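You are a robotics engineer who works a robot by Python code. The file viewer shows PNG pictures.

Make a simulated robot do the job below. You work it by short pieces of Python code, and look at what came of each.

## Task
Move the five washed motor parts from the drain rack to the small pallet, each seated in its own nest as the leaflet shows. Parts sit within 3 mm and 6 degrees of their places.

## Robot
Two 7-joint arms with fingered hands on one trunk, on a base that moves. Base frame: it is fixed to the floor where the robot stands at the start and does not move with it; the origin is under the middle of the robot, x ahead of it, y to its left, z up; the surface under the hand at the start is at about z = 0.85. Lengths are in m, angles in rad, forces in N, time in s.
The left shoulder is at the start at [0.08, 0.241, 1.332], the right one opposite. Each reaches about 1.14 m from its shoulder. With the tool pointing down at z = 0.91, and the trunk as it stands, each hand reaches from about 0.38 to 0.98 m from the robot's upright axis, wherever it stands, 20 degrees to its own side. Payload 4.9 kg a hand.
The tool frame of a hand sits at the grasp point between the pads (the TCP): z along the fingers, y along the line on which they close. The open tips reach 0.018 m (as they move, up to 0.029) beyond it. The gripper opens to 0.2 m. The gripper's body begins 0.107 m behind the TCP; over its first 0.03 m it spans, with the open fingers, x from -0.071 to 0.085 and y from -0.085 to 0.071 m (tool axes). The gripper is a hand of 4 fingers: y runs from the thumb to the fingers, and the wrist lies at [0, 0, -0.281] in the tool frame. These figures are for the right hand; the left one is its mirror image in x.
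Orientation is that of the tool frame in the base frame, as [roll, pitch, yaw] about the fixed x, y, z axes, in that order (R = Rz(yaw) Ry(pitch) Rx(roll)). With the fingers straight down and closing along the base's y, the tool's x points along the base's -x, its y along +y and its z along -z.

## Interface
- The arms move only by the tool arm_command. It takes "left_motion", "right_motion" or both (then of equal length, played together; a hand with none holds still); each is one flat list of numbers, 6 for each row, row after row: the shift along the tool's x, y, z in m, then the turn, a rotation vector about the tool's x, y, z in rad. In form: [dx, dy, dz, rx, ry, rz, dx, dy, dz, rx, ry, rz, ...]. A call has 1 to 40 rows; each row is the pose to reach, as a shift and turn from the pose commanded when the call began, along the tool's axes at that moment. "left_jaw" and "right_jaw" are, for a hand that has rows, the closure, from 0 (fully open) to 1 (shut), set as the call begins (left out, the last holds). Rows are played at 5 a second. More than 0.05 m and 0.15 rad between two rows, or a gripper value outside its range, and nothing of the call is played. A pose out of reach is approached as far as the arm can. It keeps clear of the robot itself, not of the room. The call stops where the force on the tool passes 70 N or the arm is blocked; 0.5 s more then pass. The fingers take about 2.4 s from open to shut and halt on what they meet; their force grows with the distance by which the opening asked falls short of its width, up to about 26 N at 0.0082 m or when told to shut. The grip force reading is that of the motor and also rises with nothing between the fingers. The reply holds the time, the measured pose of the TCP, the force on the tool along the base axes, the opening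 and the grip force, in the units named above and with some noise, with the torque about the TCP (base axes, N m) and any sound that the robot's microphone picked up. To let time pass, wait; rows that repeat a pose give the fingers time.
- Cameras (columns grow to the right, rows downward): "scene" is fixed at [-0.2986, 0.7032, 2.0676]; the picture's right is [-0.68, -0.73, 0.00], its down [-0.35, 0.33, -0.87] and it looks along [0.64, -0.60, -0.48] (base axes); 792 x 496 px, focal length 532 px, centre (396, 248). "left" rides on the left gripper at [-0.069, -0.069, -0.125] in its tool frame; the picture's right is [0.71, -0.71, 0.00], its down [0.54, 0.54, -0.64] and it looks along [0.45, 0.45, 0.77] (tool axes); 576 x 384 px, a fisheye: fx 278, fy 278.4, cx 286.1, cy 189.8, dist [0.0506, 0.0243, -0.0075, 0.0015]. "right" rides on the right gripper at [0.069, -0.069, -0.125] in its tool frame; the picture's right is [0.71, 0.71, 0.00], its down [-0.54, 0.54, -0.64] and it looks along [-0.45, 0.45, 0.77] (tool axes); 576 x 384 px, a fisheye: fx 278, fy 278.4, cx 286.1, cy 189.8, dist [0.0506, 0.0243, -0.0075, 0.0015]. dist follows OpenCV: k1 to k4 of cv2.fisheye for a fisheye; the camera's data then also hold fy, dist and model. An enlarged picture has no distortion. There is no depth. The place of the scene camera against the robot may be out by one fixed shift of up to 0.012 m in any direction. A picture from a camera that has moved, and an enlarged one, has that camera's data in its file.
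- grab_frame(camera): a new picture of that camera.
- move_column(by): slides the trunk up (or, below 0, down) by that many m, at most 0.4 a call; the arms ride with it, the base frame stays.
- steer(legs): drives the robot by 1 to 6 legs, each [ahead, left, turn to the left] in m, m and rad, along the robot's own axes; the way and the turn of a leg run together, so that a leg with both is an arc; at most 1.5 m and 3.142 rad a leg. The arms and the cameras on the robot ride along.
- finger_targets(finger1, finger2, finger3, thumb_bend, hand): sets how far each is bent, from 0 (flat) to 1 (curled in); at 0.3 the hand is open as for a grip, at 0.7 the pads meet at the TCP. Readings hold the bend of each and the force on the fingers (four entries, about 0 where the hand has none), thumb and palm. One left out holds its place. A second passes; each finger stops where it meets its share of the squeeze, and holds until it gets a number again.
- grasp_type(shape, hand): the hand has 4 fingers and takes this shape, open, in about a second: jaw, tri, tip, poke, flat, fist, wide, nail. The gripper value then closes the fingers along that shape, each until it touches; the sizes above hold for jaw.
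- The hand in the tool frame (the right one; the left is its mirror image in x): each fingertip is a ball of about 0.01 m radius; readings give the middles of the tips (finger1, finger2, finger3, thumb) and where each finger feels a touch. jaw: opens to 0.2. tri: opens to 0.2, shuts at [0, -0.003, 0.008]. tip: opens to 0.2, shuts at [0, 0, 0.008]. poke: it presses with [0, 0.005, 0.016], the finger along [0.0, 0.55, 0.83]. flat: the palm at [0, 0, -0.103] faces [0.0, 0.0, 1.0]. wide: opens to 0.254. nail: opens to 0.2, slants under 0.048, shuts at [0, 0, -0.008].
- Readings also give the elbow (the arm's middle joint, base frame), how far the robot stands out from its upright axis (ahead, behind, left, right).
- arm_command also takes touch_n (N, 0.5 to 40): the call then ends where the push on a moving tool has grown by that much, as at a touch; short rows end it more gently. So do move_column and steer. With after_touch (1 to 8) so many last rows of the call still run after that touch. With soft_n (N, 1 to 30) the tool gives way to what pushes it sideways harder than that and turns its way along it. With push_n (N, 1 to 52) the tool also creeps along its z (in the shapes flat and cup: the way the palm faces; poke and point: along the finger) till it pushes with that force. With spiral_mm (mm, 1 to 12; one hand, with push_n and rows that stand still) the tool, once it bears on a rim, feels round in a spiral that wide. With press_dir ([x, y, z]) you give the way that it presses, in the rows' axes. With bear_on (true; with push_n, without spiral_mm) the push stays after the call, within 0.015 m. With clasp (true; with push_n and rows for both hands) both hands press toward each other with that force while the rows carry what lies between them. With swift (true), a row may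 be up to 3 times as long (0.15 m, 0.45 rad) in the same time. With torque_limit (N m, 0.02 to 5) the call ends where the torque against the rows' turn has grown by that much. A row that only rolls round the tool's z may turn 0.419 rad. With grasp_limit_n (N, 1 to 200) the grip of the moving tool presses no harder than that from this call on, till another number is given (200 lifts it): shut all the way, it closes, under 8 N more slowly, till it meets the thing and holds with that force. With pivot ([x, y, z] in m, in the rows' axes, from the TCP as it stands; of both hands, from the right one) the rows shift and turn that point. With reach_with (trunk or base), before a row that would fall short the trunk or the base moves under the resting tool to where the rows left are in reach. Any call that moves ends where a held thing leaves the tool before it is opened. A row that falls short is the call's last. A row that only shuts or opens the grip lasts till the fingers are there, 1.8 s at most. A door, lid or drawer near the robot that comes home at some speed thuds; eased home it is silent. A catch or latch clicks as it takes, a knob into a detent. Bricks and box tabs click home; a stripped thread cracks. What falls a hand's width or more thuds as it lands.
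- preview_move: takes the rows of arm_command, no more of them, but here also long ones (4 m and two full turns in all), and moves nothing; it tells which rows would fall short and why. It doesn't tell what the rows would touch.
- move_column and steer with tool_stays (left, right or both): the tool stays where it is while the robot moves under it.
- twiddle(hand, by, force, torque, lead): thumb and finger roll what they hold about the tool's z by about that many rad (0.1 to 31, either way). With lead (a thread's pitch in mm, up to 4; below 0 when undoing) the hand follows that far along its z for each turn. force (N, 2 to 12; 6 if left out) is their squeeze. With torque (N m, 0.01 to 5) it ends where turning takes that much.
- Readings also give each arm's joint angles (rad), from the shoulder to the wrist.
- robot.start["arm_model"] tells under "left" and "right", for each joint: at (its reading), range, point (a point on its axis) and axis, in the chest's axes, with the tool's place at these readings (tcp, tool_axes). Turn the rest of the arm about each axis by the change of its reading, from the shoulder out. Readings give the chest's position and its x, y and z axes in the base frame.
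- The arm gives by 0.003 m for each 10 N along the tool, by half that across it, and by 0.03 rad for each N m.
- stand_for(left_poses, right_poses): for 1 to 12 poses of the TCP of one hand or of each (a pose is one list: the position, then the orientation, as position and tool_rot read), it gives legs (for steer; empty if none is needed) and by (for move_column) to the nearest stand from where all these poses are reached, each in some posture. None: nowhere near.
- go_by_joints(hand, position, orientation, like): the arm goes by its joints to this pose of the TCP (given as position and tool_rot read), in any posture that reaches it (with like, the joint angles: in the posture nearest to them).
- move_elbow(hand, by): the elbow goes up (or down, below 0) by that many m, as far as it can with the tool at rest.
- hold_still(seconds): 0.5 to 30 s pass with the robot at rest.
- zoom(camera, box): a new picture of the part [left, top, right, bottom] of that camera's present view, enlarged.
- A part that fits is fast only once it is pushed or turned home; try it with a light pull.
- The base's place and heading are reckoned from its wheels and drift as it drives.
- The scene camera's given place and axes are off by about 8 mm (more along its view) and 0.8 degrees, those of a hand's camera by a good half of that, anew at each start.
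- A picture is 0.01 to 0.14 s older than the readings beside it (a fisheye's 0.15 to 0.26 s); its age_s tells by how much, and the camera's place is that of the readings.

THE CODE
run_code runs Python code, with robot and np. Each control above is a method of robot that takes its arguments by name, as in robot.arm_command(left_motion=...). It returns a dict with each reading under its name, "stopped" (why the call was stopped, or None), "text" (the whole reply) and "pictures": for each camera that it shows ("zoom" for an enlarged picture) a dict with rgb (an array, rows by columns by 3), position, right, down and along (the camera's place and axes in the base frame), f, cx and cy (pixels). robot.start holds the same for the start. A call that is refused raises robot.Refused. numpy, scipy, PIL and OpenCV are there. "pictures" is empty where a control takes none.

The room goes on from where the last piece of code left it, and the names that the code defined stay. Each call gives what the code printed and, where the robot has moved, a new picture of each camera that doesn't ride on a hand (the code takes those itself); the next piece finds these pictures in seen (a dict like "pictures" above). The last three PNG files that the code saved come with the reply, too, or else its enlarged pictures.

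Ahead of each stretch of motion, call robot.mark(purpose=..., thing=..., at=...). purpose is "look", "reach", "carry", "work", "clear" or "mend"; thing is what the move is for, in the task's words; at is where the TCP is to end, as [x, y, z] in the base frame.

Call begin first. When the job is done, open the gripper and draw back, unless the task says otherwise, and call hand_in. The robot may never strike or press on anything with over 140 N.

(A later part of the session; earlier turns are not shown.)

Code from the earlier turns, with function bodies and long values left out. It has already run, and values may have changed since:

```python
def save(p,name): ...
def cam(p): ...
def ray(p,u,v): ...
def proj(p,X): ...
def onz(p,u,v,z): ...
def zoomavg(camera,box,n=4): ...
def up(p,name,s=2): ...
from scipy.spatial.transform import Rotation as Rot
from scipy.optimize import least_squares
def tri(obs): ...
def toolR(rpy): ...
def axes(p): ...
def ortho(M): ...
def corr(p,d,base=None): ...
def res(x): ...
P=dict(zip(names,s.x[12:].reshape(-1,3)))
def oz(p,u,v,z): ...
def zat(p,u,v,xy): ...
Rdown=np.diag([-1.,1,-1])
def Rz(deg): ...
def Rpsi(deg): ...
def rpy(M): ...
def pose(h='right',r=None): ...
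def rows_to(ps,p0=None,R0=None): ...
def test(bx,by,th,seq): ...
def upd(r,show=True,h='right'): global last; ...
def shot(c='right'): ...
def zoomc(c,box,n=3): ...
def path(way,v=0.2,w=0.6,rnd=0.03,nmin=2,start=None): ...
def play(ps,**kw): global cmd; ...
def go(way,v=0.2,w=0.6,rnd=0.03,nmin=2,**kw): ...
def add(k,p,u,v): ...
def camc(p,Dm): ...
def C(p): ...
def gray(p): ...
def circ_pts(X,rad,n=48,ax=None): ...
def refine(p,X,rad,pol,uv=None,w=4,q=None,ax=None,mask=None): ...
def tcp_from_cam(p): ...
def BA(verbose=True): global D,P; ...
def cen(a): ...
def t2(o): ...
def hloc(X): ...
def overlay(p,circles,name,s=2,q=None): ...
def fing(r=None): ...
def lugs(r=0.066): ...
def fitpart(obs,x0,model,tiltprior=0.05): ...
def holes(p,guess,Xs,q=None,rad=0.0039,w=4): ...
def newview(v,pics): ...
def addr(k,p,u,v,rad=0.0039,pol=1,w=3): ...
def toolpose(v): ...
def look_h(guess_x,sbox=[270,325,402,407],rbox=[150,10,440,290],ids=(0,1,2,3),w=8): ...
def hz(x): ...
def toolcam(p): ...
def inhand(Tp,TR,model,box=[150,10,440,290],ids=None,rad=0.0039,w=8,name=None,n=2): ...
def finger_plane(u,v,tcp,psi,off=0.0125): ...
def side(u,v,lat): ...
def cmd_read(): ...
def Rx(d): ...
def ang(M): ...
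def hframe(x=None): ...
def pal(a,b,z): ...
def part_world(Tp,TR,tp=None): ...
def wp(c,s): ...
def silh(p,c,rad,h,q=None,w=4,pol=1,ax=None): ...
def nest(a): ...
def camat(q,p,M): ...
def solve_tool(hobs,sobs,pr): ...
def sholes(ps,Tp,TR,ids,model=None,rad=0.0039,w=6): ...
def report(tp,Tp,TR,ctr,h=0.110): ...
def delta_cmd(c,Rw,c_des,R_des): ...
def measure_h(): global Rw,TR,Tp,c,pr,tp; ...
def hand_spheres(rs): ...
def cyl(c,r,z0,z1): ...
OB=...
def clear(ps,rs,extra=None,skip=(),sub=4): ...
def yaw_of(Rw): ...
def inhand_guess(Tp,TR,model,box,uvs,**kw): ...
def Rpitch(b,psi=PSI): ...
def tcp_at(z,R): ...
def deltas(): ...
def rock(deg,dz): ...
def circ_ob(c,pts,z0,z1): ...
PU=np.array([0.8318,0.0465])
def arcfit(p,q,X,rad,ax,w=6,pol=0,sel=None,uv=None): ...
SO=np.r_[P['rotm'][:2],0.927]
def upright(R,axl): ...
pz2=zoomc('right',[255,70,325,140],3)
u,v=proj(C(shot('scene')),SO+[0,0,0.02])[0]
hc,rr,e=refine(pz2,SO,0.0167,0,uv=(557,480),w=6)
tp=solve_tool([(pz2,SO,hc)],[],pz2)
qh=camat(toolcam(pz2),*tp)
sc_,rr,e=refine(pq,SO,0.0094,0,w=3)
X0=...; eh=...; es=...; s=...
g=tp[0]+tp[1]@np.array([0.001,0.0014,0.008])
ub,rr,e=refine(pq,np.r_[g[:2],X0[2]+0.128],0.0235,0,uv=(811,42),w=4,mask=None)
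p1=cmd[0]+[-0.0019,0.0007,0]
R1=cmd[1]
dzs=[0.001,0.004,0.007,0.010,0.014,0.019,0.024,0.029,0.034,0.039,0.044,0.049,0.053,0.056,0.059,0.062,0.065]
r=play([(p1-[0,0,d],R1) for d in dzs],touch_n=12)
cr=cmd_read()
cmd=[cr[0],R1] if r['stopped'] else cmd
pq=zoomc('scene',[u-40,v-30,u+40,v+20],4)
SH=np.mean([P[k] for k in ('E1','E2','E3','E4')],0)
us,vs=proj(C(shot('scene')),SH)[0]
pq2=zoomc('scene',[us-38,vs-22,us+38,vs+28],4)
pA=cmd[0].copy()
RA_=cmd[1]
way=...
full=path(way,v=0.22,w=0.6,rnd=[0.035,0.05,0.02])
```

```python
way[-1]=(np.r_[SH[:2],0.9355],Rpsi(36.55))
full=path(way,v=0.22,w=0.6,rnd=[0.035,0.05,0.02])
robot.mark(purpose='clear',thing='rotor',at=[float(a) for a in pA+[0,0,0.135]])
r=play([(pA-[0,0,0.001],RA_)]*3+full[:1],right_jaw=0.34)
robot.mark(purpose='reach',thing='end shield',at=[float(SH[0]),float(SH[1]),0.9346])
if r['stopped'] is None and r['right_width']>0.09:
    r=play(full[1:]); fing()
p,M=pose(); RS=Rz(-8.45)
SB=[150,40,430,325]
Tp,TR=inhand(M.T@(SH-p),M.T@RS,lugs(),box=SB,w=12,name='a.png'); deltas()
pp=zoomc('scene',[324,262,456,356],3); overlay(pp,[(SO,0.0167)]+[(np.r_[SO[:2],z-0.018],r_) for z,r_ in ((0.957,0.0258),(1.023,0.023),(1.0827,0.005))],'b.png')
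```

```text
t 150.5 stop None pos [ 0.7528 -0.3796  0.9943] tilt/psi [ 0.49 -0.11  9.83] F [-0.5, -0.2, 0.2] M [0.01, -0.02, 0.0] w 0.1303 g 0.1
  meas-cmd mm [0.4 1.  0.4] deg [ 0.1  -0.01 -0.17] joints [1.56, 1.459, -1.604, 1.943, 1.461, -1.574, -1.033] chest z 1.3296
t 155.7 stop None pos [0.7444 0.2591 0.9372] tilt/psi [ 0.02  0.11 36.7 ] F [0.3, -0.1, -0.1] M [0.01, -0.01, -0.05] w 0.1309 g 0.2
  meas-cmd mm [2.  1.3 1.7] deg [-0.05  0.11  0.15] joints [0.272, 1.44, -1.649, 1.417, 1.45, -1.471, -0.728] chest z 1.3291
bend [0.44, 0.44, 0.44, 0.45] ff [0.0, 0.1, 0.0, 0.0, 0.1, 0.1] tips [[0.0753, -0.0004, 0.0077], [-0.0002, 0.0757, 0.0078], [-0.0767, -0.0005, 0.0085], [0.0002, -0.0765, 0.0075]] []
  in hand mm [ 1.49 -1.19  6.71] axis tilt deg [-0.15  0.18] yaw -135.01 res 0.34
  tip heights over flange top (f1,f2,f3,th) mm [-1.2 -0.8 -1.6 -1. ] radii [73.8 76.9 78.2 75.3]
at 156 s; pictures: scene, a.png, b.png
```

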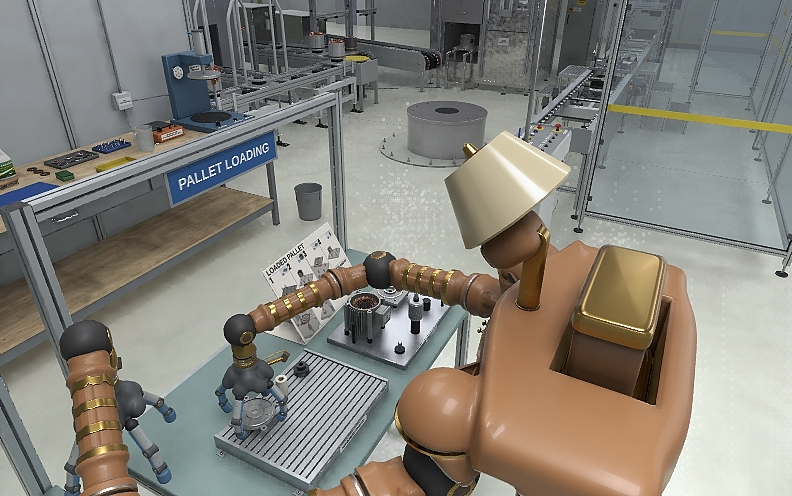

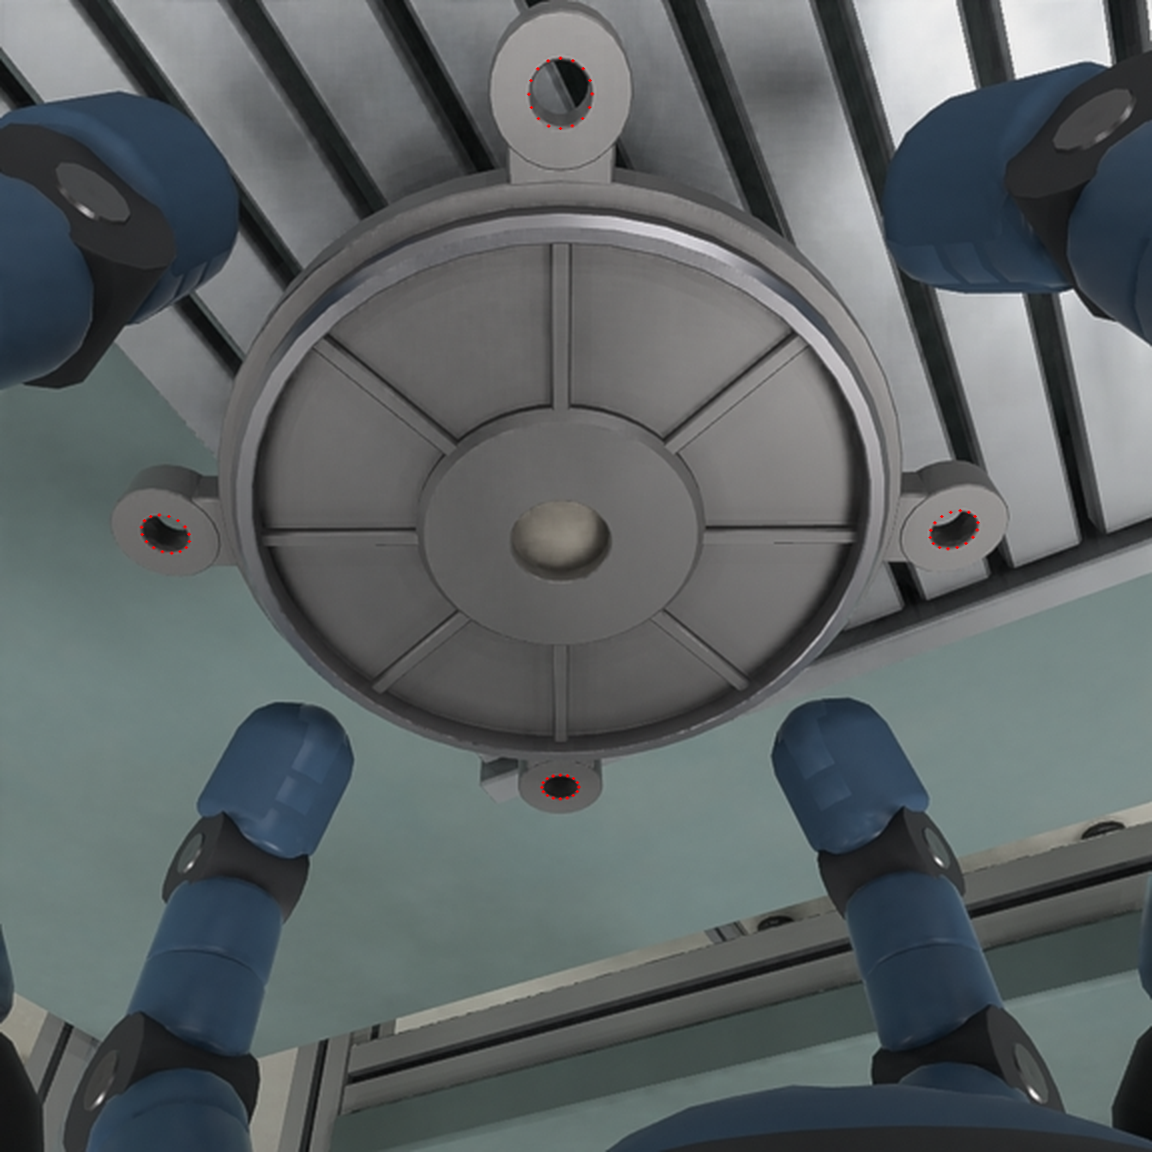

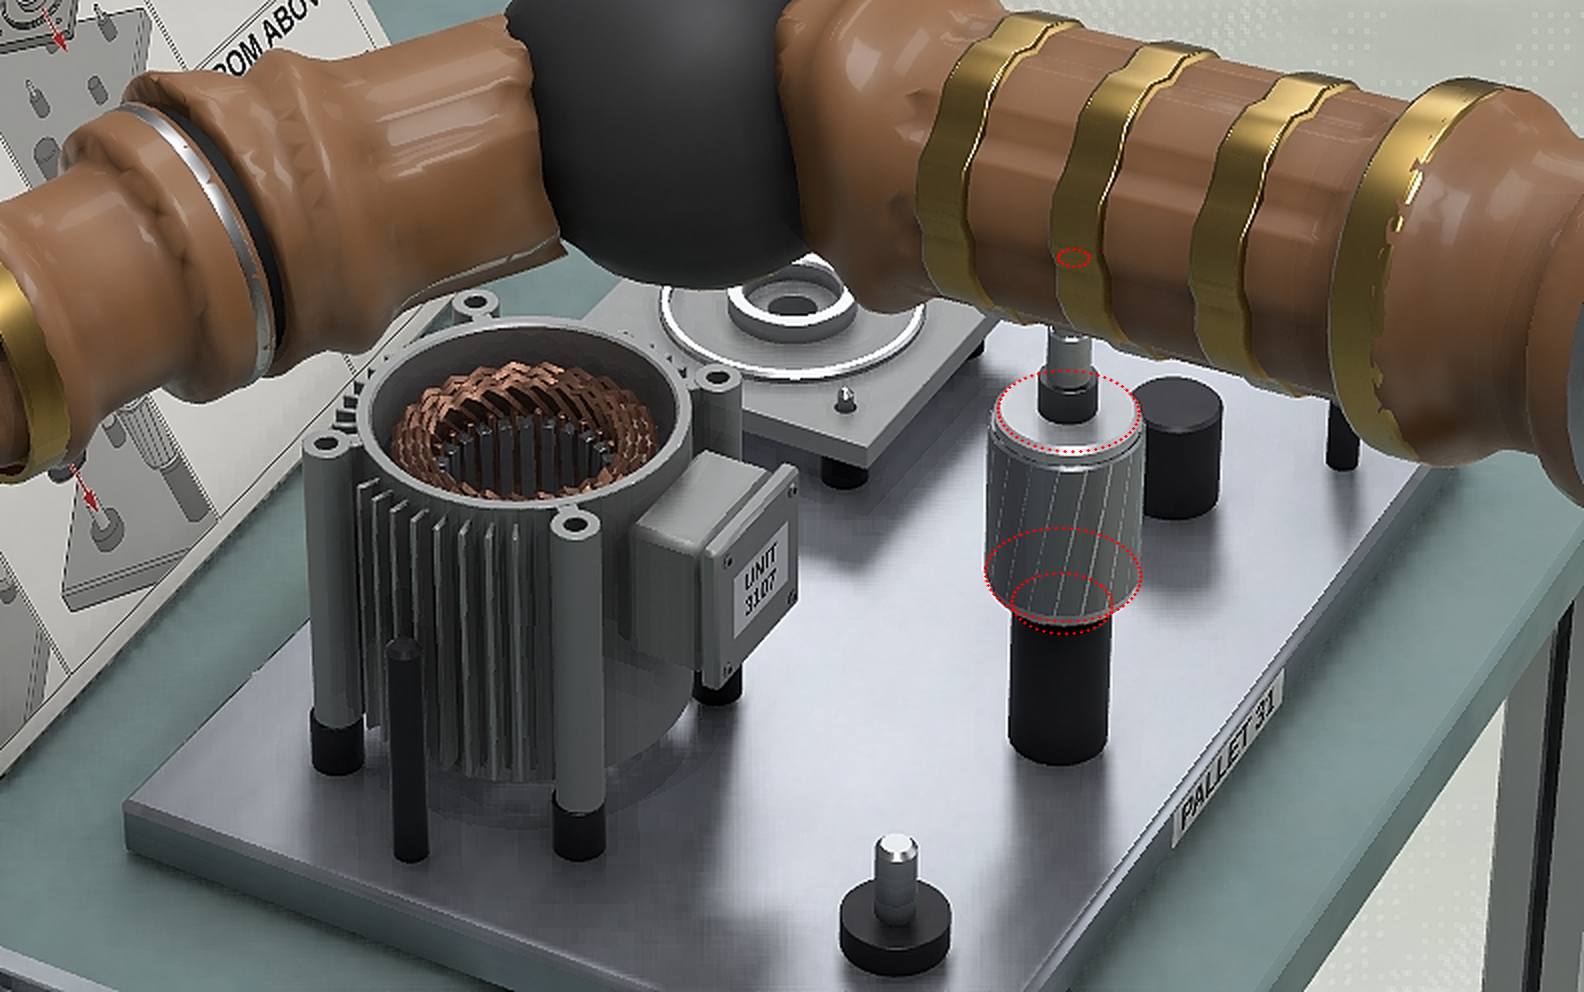

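```python
p1=cmd[0]+cmd[1]@np.array([0.0013,-0.001,0.0034])
r=play([(p1,cmd[1])]*6,right_jaw=1.0); fing()
Tp,TR=inhand(Tp+[-0.0013,0.001,-0.0034],TR,lugs(),box=SB,w=10,name='a.png'); deltas()
```

```text
t 157.4 stop None pos [0.7427 0.2565 0.9322] tilt/psi [-0.09  0.11 36.7 ] F [0.6, 1.0, -0.8] M [-0.01, -0.01, 0.01] w 0.1043 g 26.1
  meas-cmd mm [0.8 0.3 0.1] deg [-0.14  0.04  0.15] joints [0.276, 1.433, -1.653, 1.422, 1.443, -1.468, -0.724] chest z 1.329
bend [0.5, 0.49, 0.49, 0.49] ff [21.8, 21.9, 22.5, 0.0, 22.1, 0.0] tips [[0.0606, 0.0002, 0.0083], [0.0004, 0.0619, 0.0072], [-0.0621, -0.0002, 0.0065], [0.0, -0.061, 0.0083]] [('right_touch', [[0.0539, -0.0005, 0.0085], [0.001, 0.055, 0.0071], [-0.0543, 0.0006, 0.0072], [-0.0001, -0.0542, 0.0073]])]
  in hand mm [-0.45  0.65  1.73] axis tilt deg [-0.13 -0.  ] yaw -135.02 res 0.3
  tip heights over flange top (f1,f2,f3,th) mm [-6.7 -5.5 -4.6 -6.6] radii [61.  61.3 61.7 61.7]
at 157 s; pictures: scene, a.png
```

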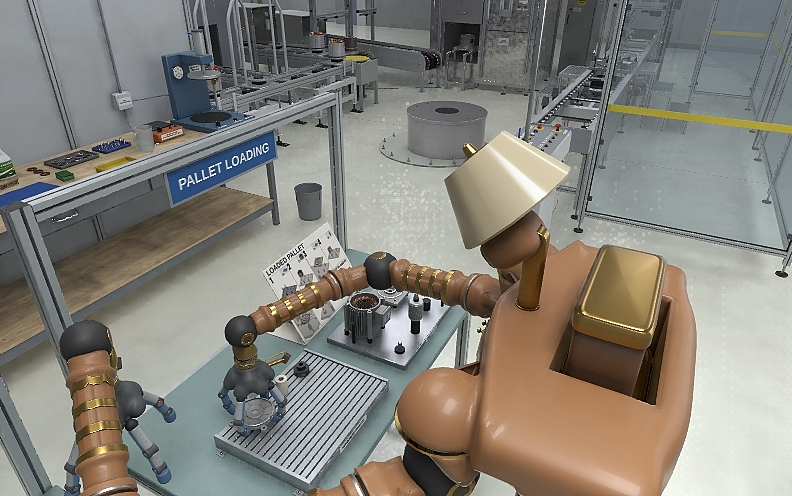

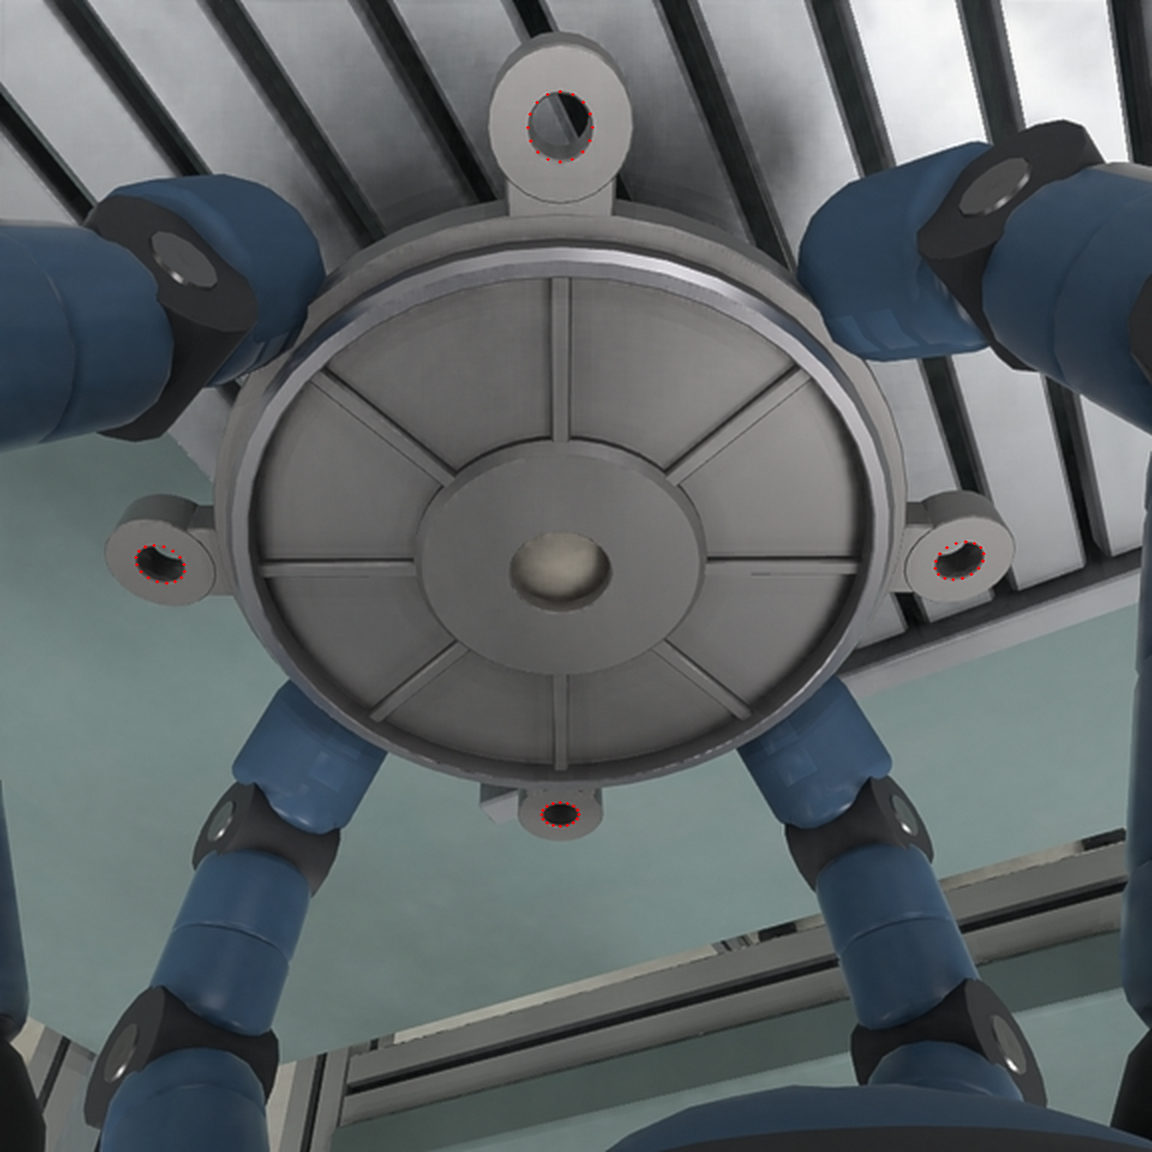

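```python
EP=np.r_[P['epostm'][:2],0.911]; dpin=P['epinm'][:2]-EP[:2]; print(np.linalg.norm(dpin),np.degrees(np.arctan2(dpin[1],dpin[0]))%360)
YS=244.8-270          # part yaw at which lug 1 points to the pin
Rt=Rz(YS)@TR.T; pt=np.r_[EP[:2],0.938]-Rt@Tp
print(pt,Rot.from_matrix(Rt@Rdown.T).as_euler('xyz',degrees=True))
ext=np.array([[*(Tp+TR@l)[:2],0.006,0.010] for l in lugs()]+[[0.05*np.cos(a),0.05*np.sin(a),0.006,0.007] for a in np.radians(np.arange(0,360,20))]+[[0,0,0.002,0.022]])
sh_=OB.pop('shield'); OB['spost']=[[SH[0],SH[1],0.018,0.89,0.929]]
pA=cmd[0].copy()
first=[(pA+[0,0,d],cmd[1]) for d in (0.002,0.007,0.016)]
way=[(pA+[0,0,0.075],cmd[1]),(np.array([0.80,0.0,1.105]),Rpsi(31)),(np.array([0.835,-0.36,1.115]),Rpsi(22)),(np.r_[pt[:2],1.105],Rt),(pt,Rt)]
ps_=first+path(way,v=0.22,w=0.5,rnd=[0.04,0.1,0.05,0.035],start=first[-1])[1:]
print(len(ps_),[round(p[2],3) for p,_ in ps_[:8]]); clear(ps_,0.0615,ext)
print(robot.preview_move(right_motion=rows_to(ps_,*cmd))['text'][:200])
```

```text
0.06638642848479807 245.27441153082702
[ 0.8245 -0.5099  0.9397] [-0.004  -0.1346 19.7848]
28 [np.float64(0.934), np.float64(0.939), np.float64(0.948), np.float64(0.977), np.float64(1.008), np.float64(1.027), np.float64(1.042), np.float64(1.057)]
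  clear mm {'holder': (26, 0), 'spost': (-20, 0), 'epost': (4, 27), 'flange': (30, 27), 'rotor': (25, 26)}
every row is in reach
right fingertips at the last pose, as now bent (base frame): [[0.767, -0.531, 0.932], [0.803, -0.452, 0.933], [0.883, -0.489, 0.933], [0.845, -0.568, 0.932]]
at 157 s; pictures: scene
```

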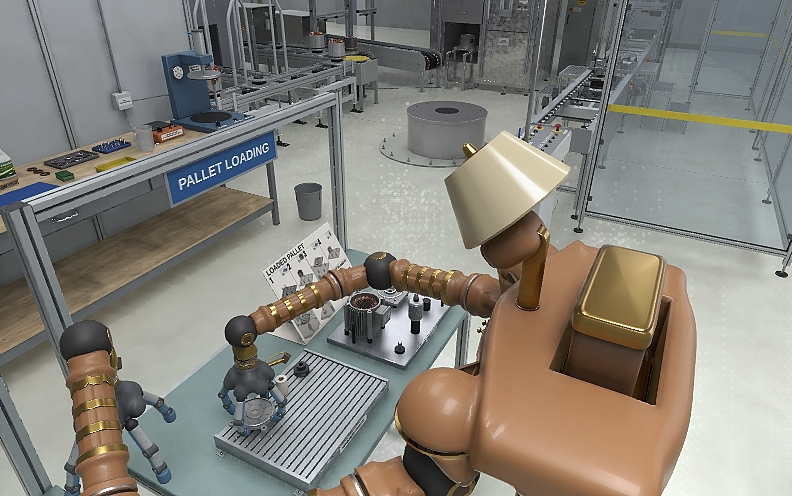

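```python
robot.mark(purpose='carry',thing='end shield',at=[float(pt[0]),float(pt[1]),0.915])
r=play(ps_); fing()
Tp,TR=inhand(Tp,TR,lugs(),box=SB,w=8,name='a.png'); deltas()
pr=shot('right')
u,v=proj(C(shot('scene')),EP+[0,0,0.01])[0]
ps=zoomc('scene',[u-40,v-27,u+40,v+23],4)
c,Rw=part_world(Tp,TR)
overlay(ps,[(c+Rw@l,0.0039,Rw) for l in lugs()]+[(np.r_[P['epinm'][:2],0.8987],0.0058),(np.r_[EP[:2],0.8717],0.017)],'b.png')
pz2=zoomc('right',[255,25,315,85],3); up(pz2,'c.png',2)
```

```text
t 164.2 stop None pos [ 0.8256 -0.5096  0.9392] tilt/psi [ 0.38  0.   19.92] F [0.3, 0.0, -2.2] M [-0.02, 0.02, 0.0] w 0.1042 g 26.0
  meas-cmd mm [ 1.1  0.3 -0.5] deg [0.31 0.26 0.13] joints [1.532, 1.405, -1.627, 1.543, 1.41, -1.506, -1.569] chest z 1.3306
bend [0.5, 0.49, 0.49, 0.49] ff [22.4, 22.0, 23.4, 0.1, 23.6, 0.1] tips [[0.0597, -0.0004, 0.0078], [0.0002, 0.0622, 0.0066], [-0.0621, -0.0002, 0.0065], [0.0, -0.061, 0.0083]] [('right_touch', [[0.0541, -0.0003, 0.0083], [0.0002, 0.0551, 0.0072], [-0.0561, -0.0004, 0.007], [0.0001, -0.0547, 0.008]])]
  in hand mm [-0.68  0.52  1.67] axis tilt deg [-0.03  0.01] yaw -134.95 res 0.17
  tip heights over flange top (f1,f2,f3,th) mm [-6.2 -4.9 -4.8 -6.6] radii [60.4 61.7 61.4 61.5]
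at 164 s; pictures: scene, a.png, b.png, c.png
```

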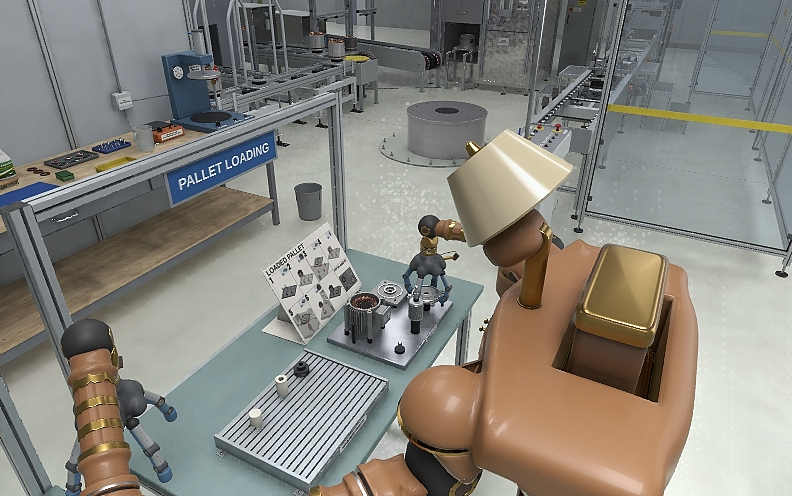

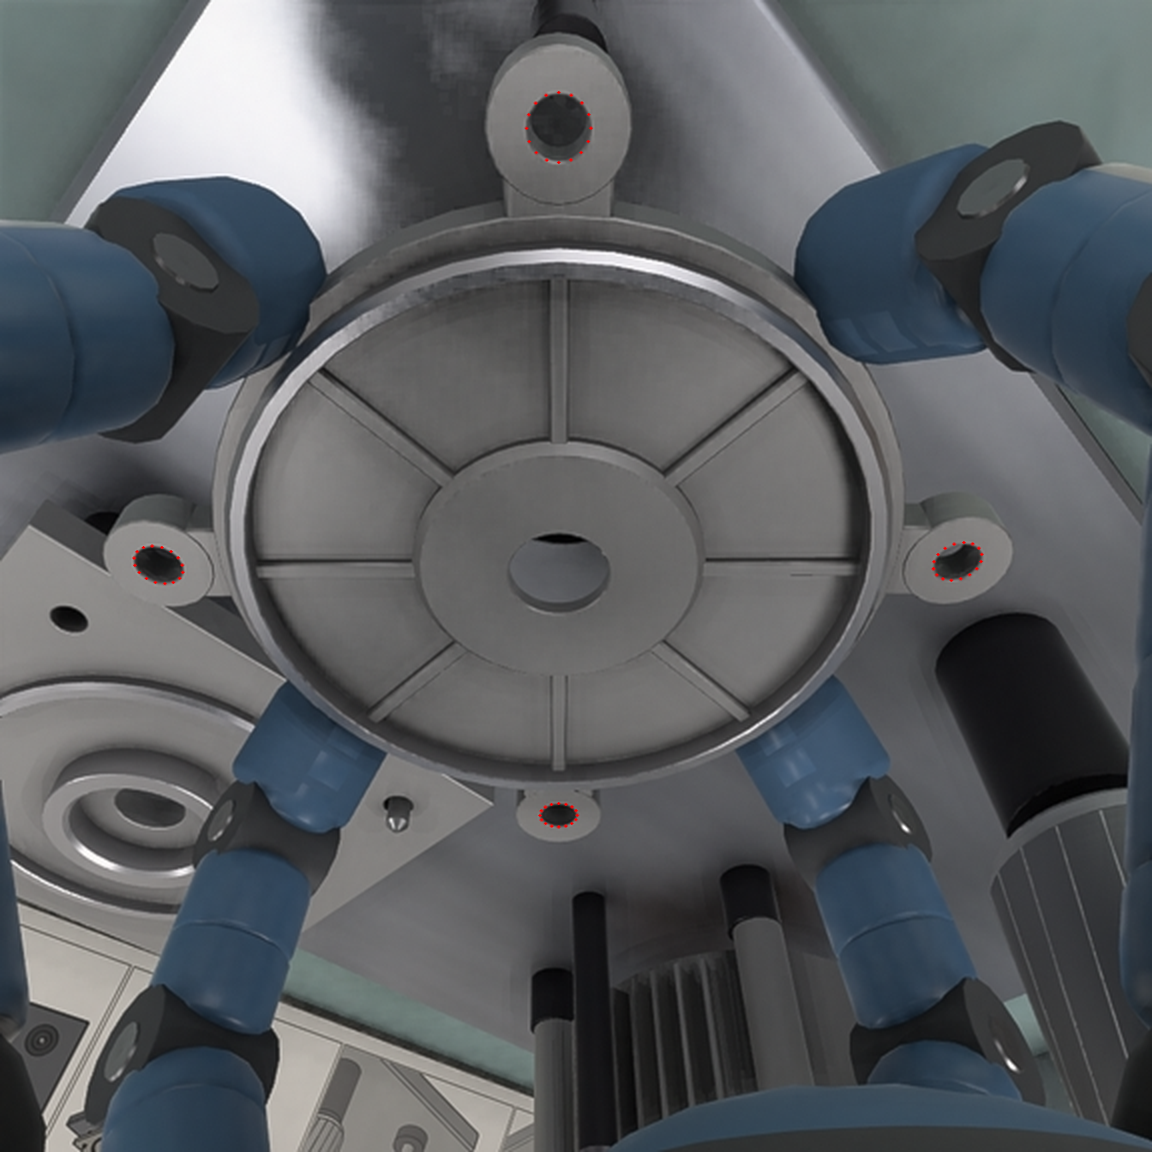

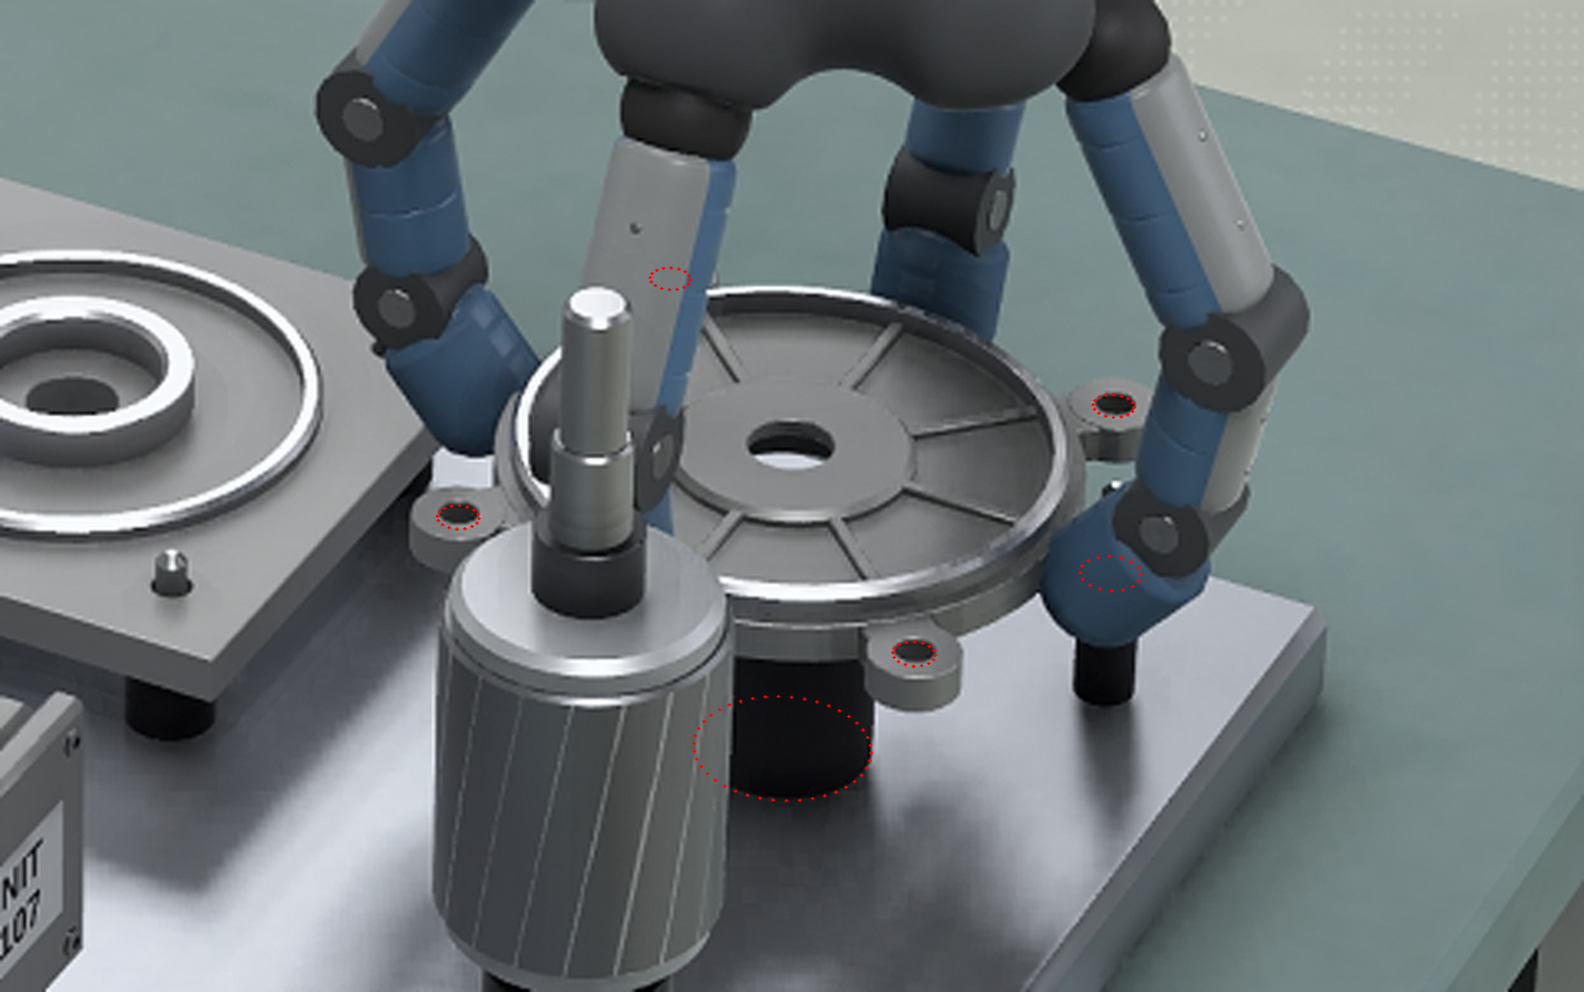

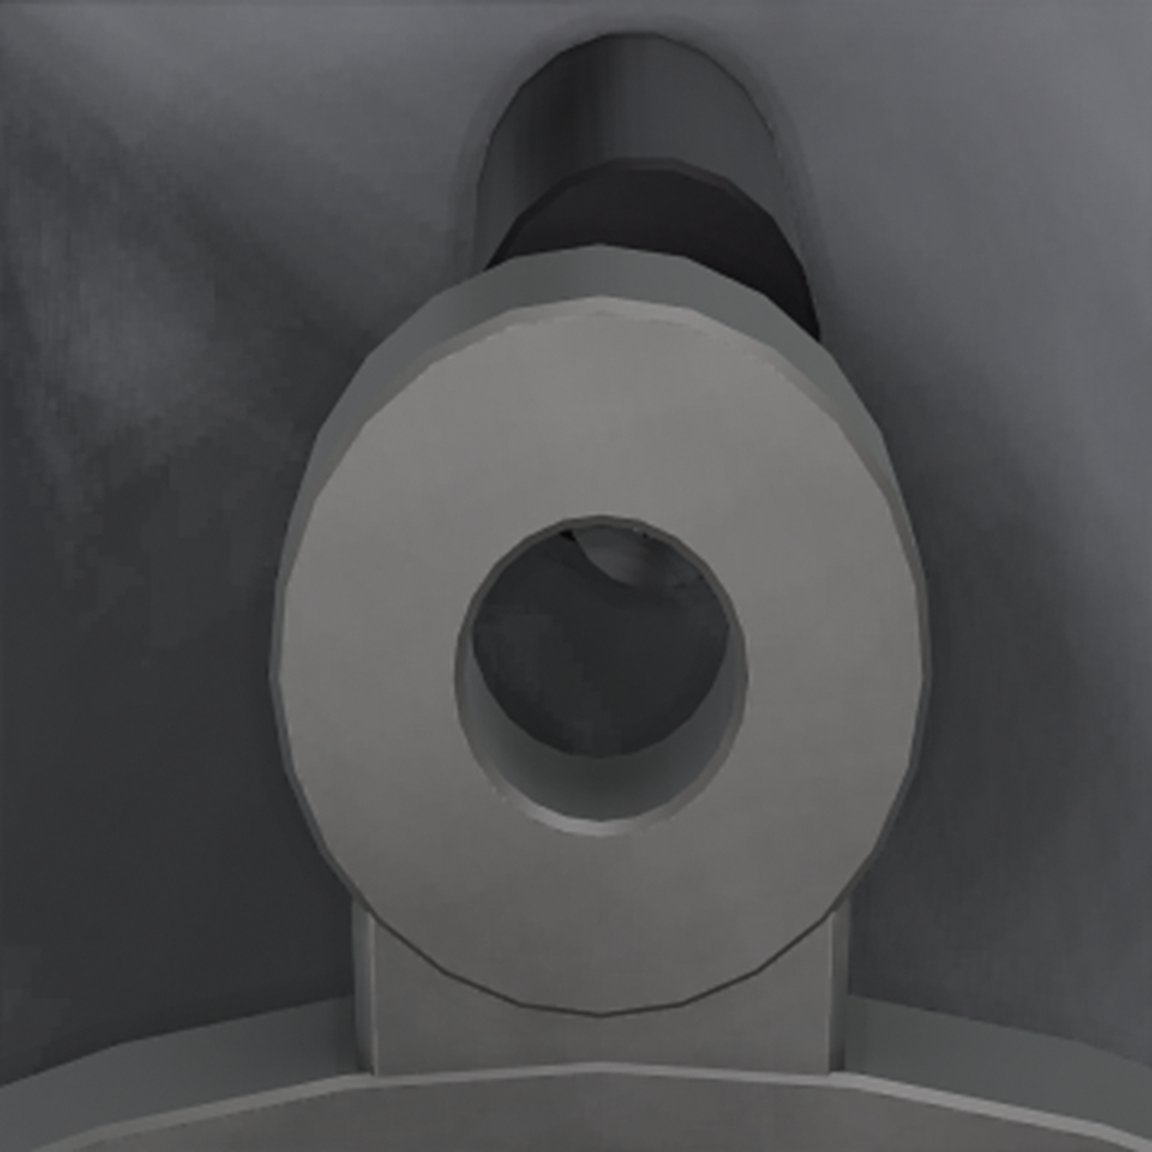

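```python
pz=zoomc('right',SB,3)
sobs=sholes(ps,Tp,TR,[1,2,3],w=4)
tp=solve_tool([],sobs,pz); qh=camat(toolcam(pz),*tp); qh2=camat(toolcam(pz2),*tp)
Xb=np.r_[P['epinm'][:2],0.8717]; Xs=np.r_[P['epinm'][:2],0.8987]
ub,e1=arcfit(pz2,qh2,Xb,0.0058,None,w=6,sel=lambda n:n[:,1]<-0.1,uv=(633,200))
us_,e2=arcfit(pz2,qh2,Xs,0.0058,None,w=5,sel=lambda n:n[:,1]<-0.55,uv=(643,350))
print('pin base',ub,proj(qh2,Xb)[0]*2,e1,'shoulder',us_,proj(qh2,Xs)[0]*2,e2)
Xf=np.r_[P['fbm'][:2],0.9015]; uf,rr,e=refine(pz,Xf,0.0037,1,q=qh,w=6); print('fb',uf,proj(qh,Xf)[0]*2,rr)
Xr=np.r_[SO[:2],0.8717]; ur,e=arcfit(pz,qh,Xr,0.0167,None,w=6,sel=lambda n:n[:,1]<-0.1); print('socket',ur,proj(qh,Xr)[0]*2,e)
print('pin from hand cam',onz(qh2,*(ub/2),0.8717),P['epinm'])
tp=solve_tool([(pz,Xf,uf),(pz,Xr,ur)],sobs,pz); c,Rw=report(tp,Tp,TR,EP,h=0.0)
qh2=camat(toolcam(pz2),*tp); pin=onz(qh2,*(ub/2),0.8717); print('pin from hand cam',pin,onz(qh2,*(us_/2),0.8987))
print('lug - pin mm',np.round((c+Rw@lugs()[1]-pin)[:2]*1000,2),'centre - post',np.round((c-EP)*1000,2))
overlay(pz,[(EP,0.0158),(np.r_[EP[:2],0.9098],0.017),(Xr,0.0167),(Xf,0.0039),(Xb,0.0058)],'a.png',q=camat(toolcam(pz),*tp))
```

```text
tool fit: shift mm [ 1.   0.7 -1.1] rot deg [-0.    0.1   0.01] sd [0.56 0.61 0.57] [0.07 0.1  0.07] res [-0.4 -0.5  0.1  0.3  0.3  0.1]
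pin base [632.9488 209.2759] [586.4559 191.6444] 0.5615519701944549 shoulder [645.0057 356.5168] [593.1629 331.9453] 0.2972240210367415
fb [ 69.1119 619.3654] [ 65.7748 617.4993] 0.003877284396161771
socket [998.2751 658.8209] [993.1497 655.9745] 0.08901033497870828
pin from hand cam [ 0.7955 -0.5682  0.8717] [ 0.7969 -0.5695  0.8852]
  tool fit: shift mm [ 1.6  0.  -1.7] rot deg [-0.02  0.05  0.01] sd [0.21 0.2  0.21] [0.07 0.08 0.07] res [ 0.1  0.4 -1.  -0.2 -0.7 -0.5 -0.1  0.4  0.5  0. ]
  bottom (a,b,z) mm [ 1.44 -0.77 26.93] lean deg [-0.12 -0.37] yaw -44.88
pin from hand cam [ 0.7961 -0.5689  0.8717] [ 0.7962 -0.5688  0.8987]
lug - pin mm [ 1.98 -0.2 ] centre - post [ 1.62 -0.24 26.93]
at 164 s; pictures: a.png
```

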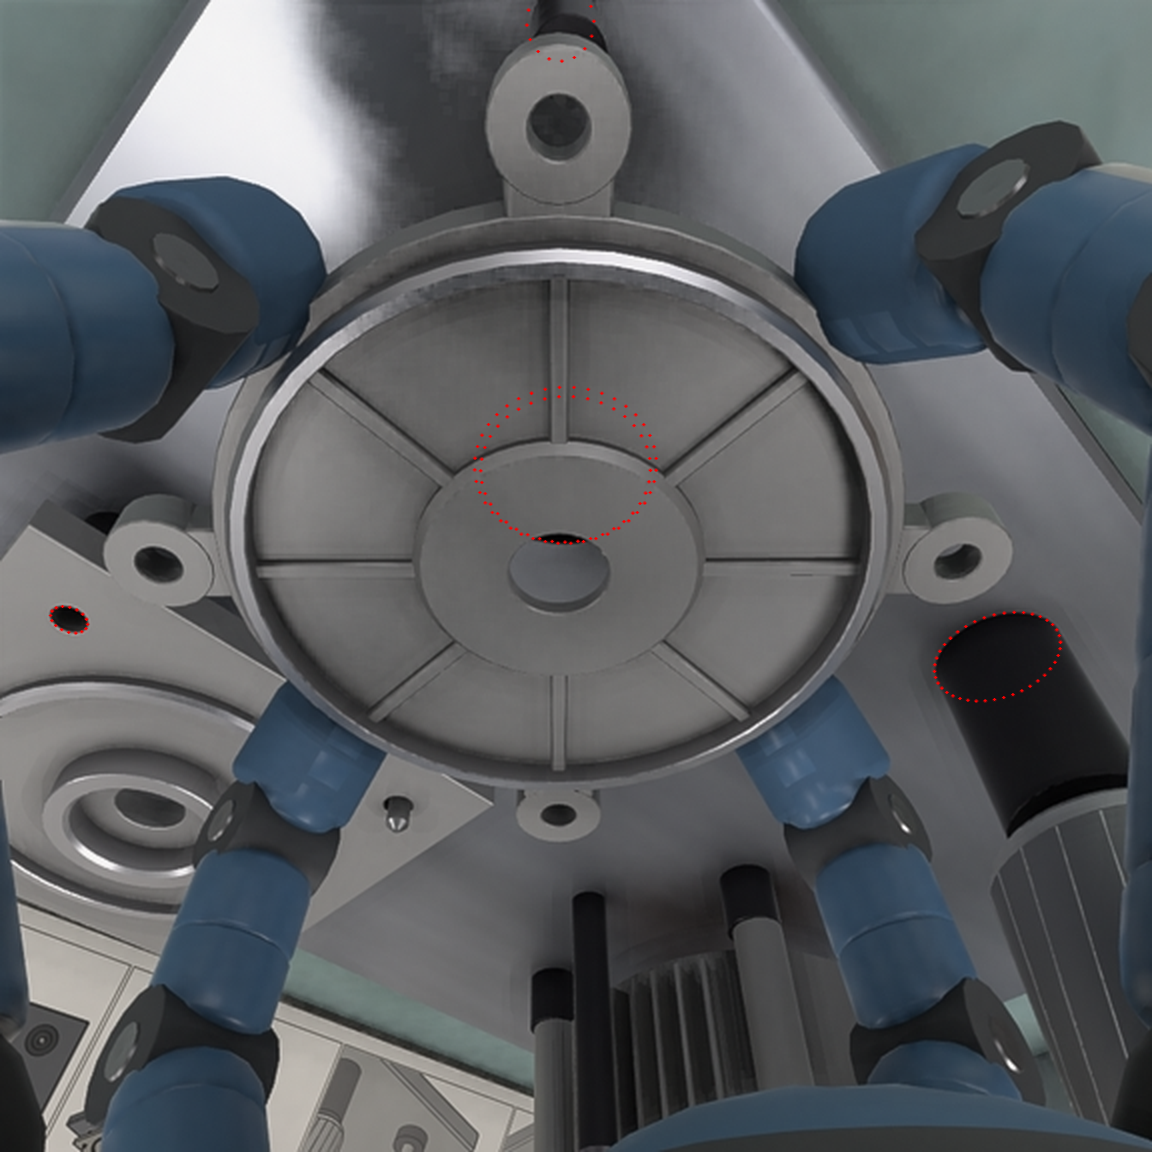

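```python
pq2=zoomc('scene',[us-38,vs-22,us+38,vs+28],4) if False else zoomc('scene',[228,395,284,440],4)
for z in (0.9286,):
    cc,rr,e=refine(pq2,np.r_[SH[:2],z],0.016,-1,w=8); print('rack post top z',zat(C(pq2),cc[0]/2,cc[1]/2,SH[:2]) if True else 0,rr,e)
overlay(pq2,[(np.r_[SH[:2],0.9286],0.017),(np.r_[SH[:2],0.8896],0.017)],'c.png')
p1,R1=delta_cmd(c,Rw,np.r_[EP[:2],c[2]],Rz(-25.55)); print(p1-cmd[0])
dzs=[0.001,0.004,0.007,0.010,0.013,0.016,0.019,0.022,0.025,0.028,0.031,0.034]
r=play([(p1-[0,0,d],R1) for d in dzs],touch_n=7); fing()
cr=cmd_read(); print(cr[0],p1); cmd=[cr[0],R1] if r['stopped'] else cmd
Tp,TR=inhand(Tp,TR,lugs(),box=SB,w=4,name='a.png')
pz=zoomc('right',SB,3); ps=zoomc('scene',[u-40,v-27,u+40,v+23],4)
overlay(ps,[(EP+[0,0,0.0025]+Rz(-25.55)@l,0.0039) for l in lugs()],'b.png')
```

```text
rack post top z [0.7557 0.2928 0.9492] 0.017166966904672912 0.230064736115808
[-0.0016  0.0003  0.    ]
t 167.0 stop stopped in row 12 (right hand): the force on the tool changed by as much as was asked; the commanded pose now lies on the row's line, as far along as the tool got pos [ 0.8233 -0.5102  0.9147] tilt/psi [-0.15 -0.29 19.51] F [1.6, 1.5, -0.9] M [-0.02, 0.03, 0.09] w 0.1043 g 26.1
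STOPPED; cmd not updated
  meas-cmd mm [ -1.2  -0.3 -25. ] deg [-0.09 -0.19 -0.27] joints [1.536, 1.372, -1.646, 1.539, 1.37, -1.484, -1.564] chest z 1.3305
bend [0.5, 0.5, 0.49, 0.49] ff [23.4, 23.3, 24.4, 0.0, 24.8, 0.1] tips [[0.0597, 0.0006, 0.0072], [-0.0004, 0.061, 0.0075], [-0.0621, -0.0002, 0.0065], [0.0, -0.061, 0.0083]] [('right_touch', [[0.0534, 0.0001, 0.0066], [0.0007, 0.0546, 0.007], [-0.0559, -0.0007, 0.0073], [-0.0003, -0.0559, 0.0072]])]
[ 0.8228 -0.5103  0.9146] [ 0.8228 -0.5097  0.9397]
  in hand mm [-1.02  0.5   1.53] axis tilt deg [-0.37  0.1 ] yaw -134.97 res 0.41
at 167 s; pictures: scene, c.png, a.png, b.png
```

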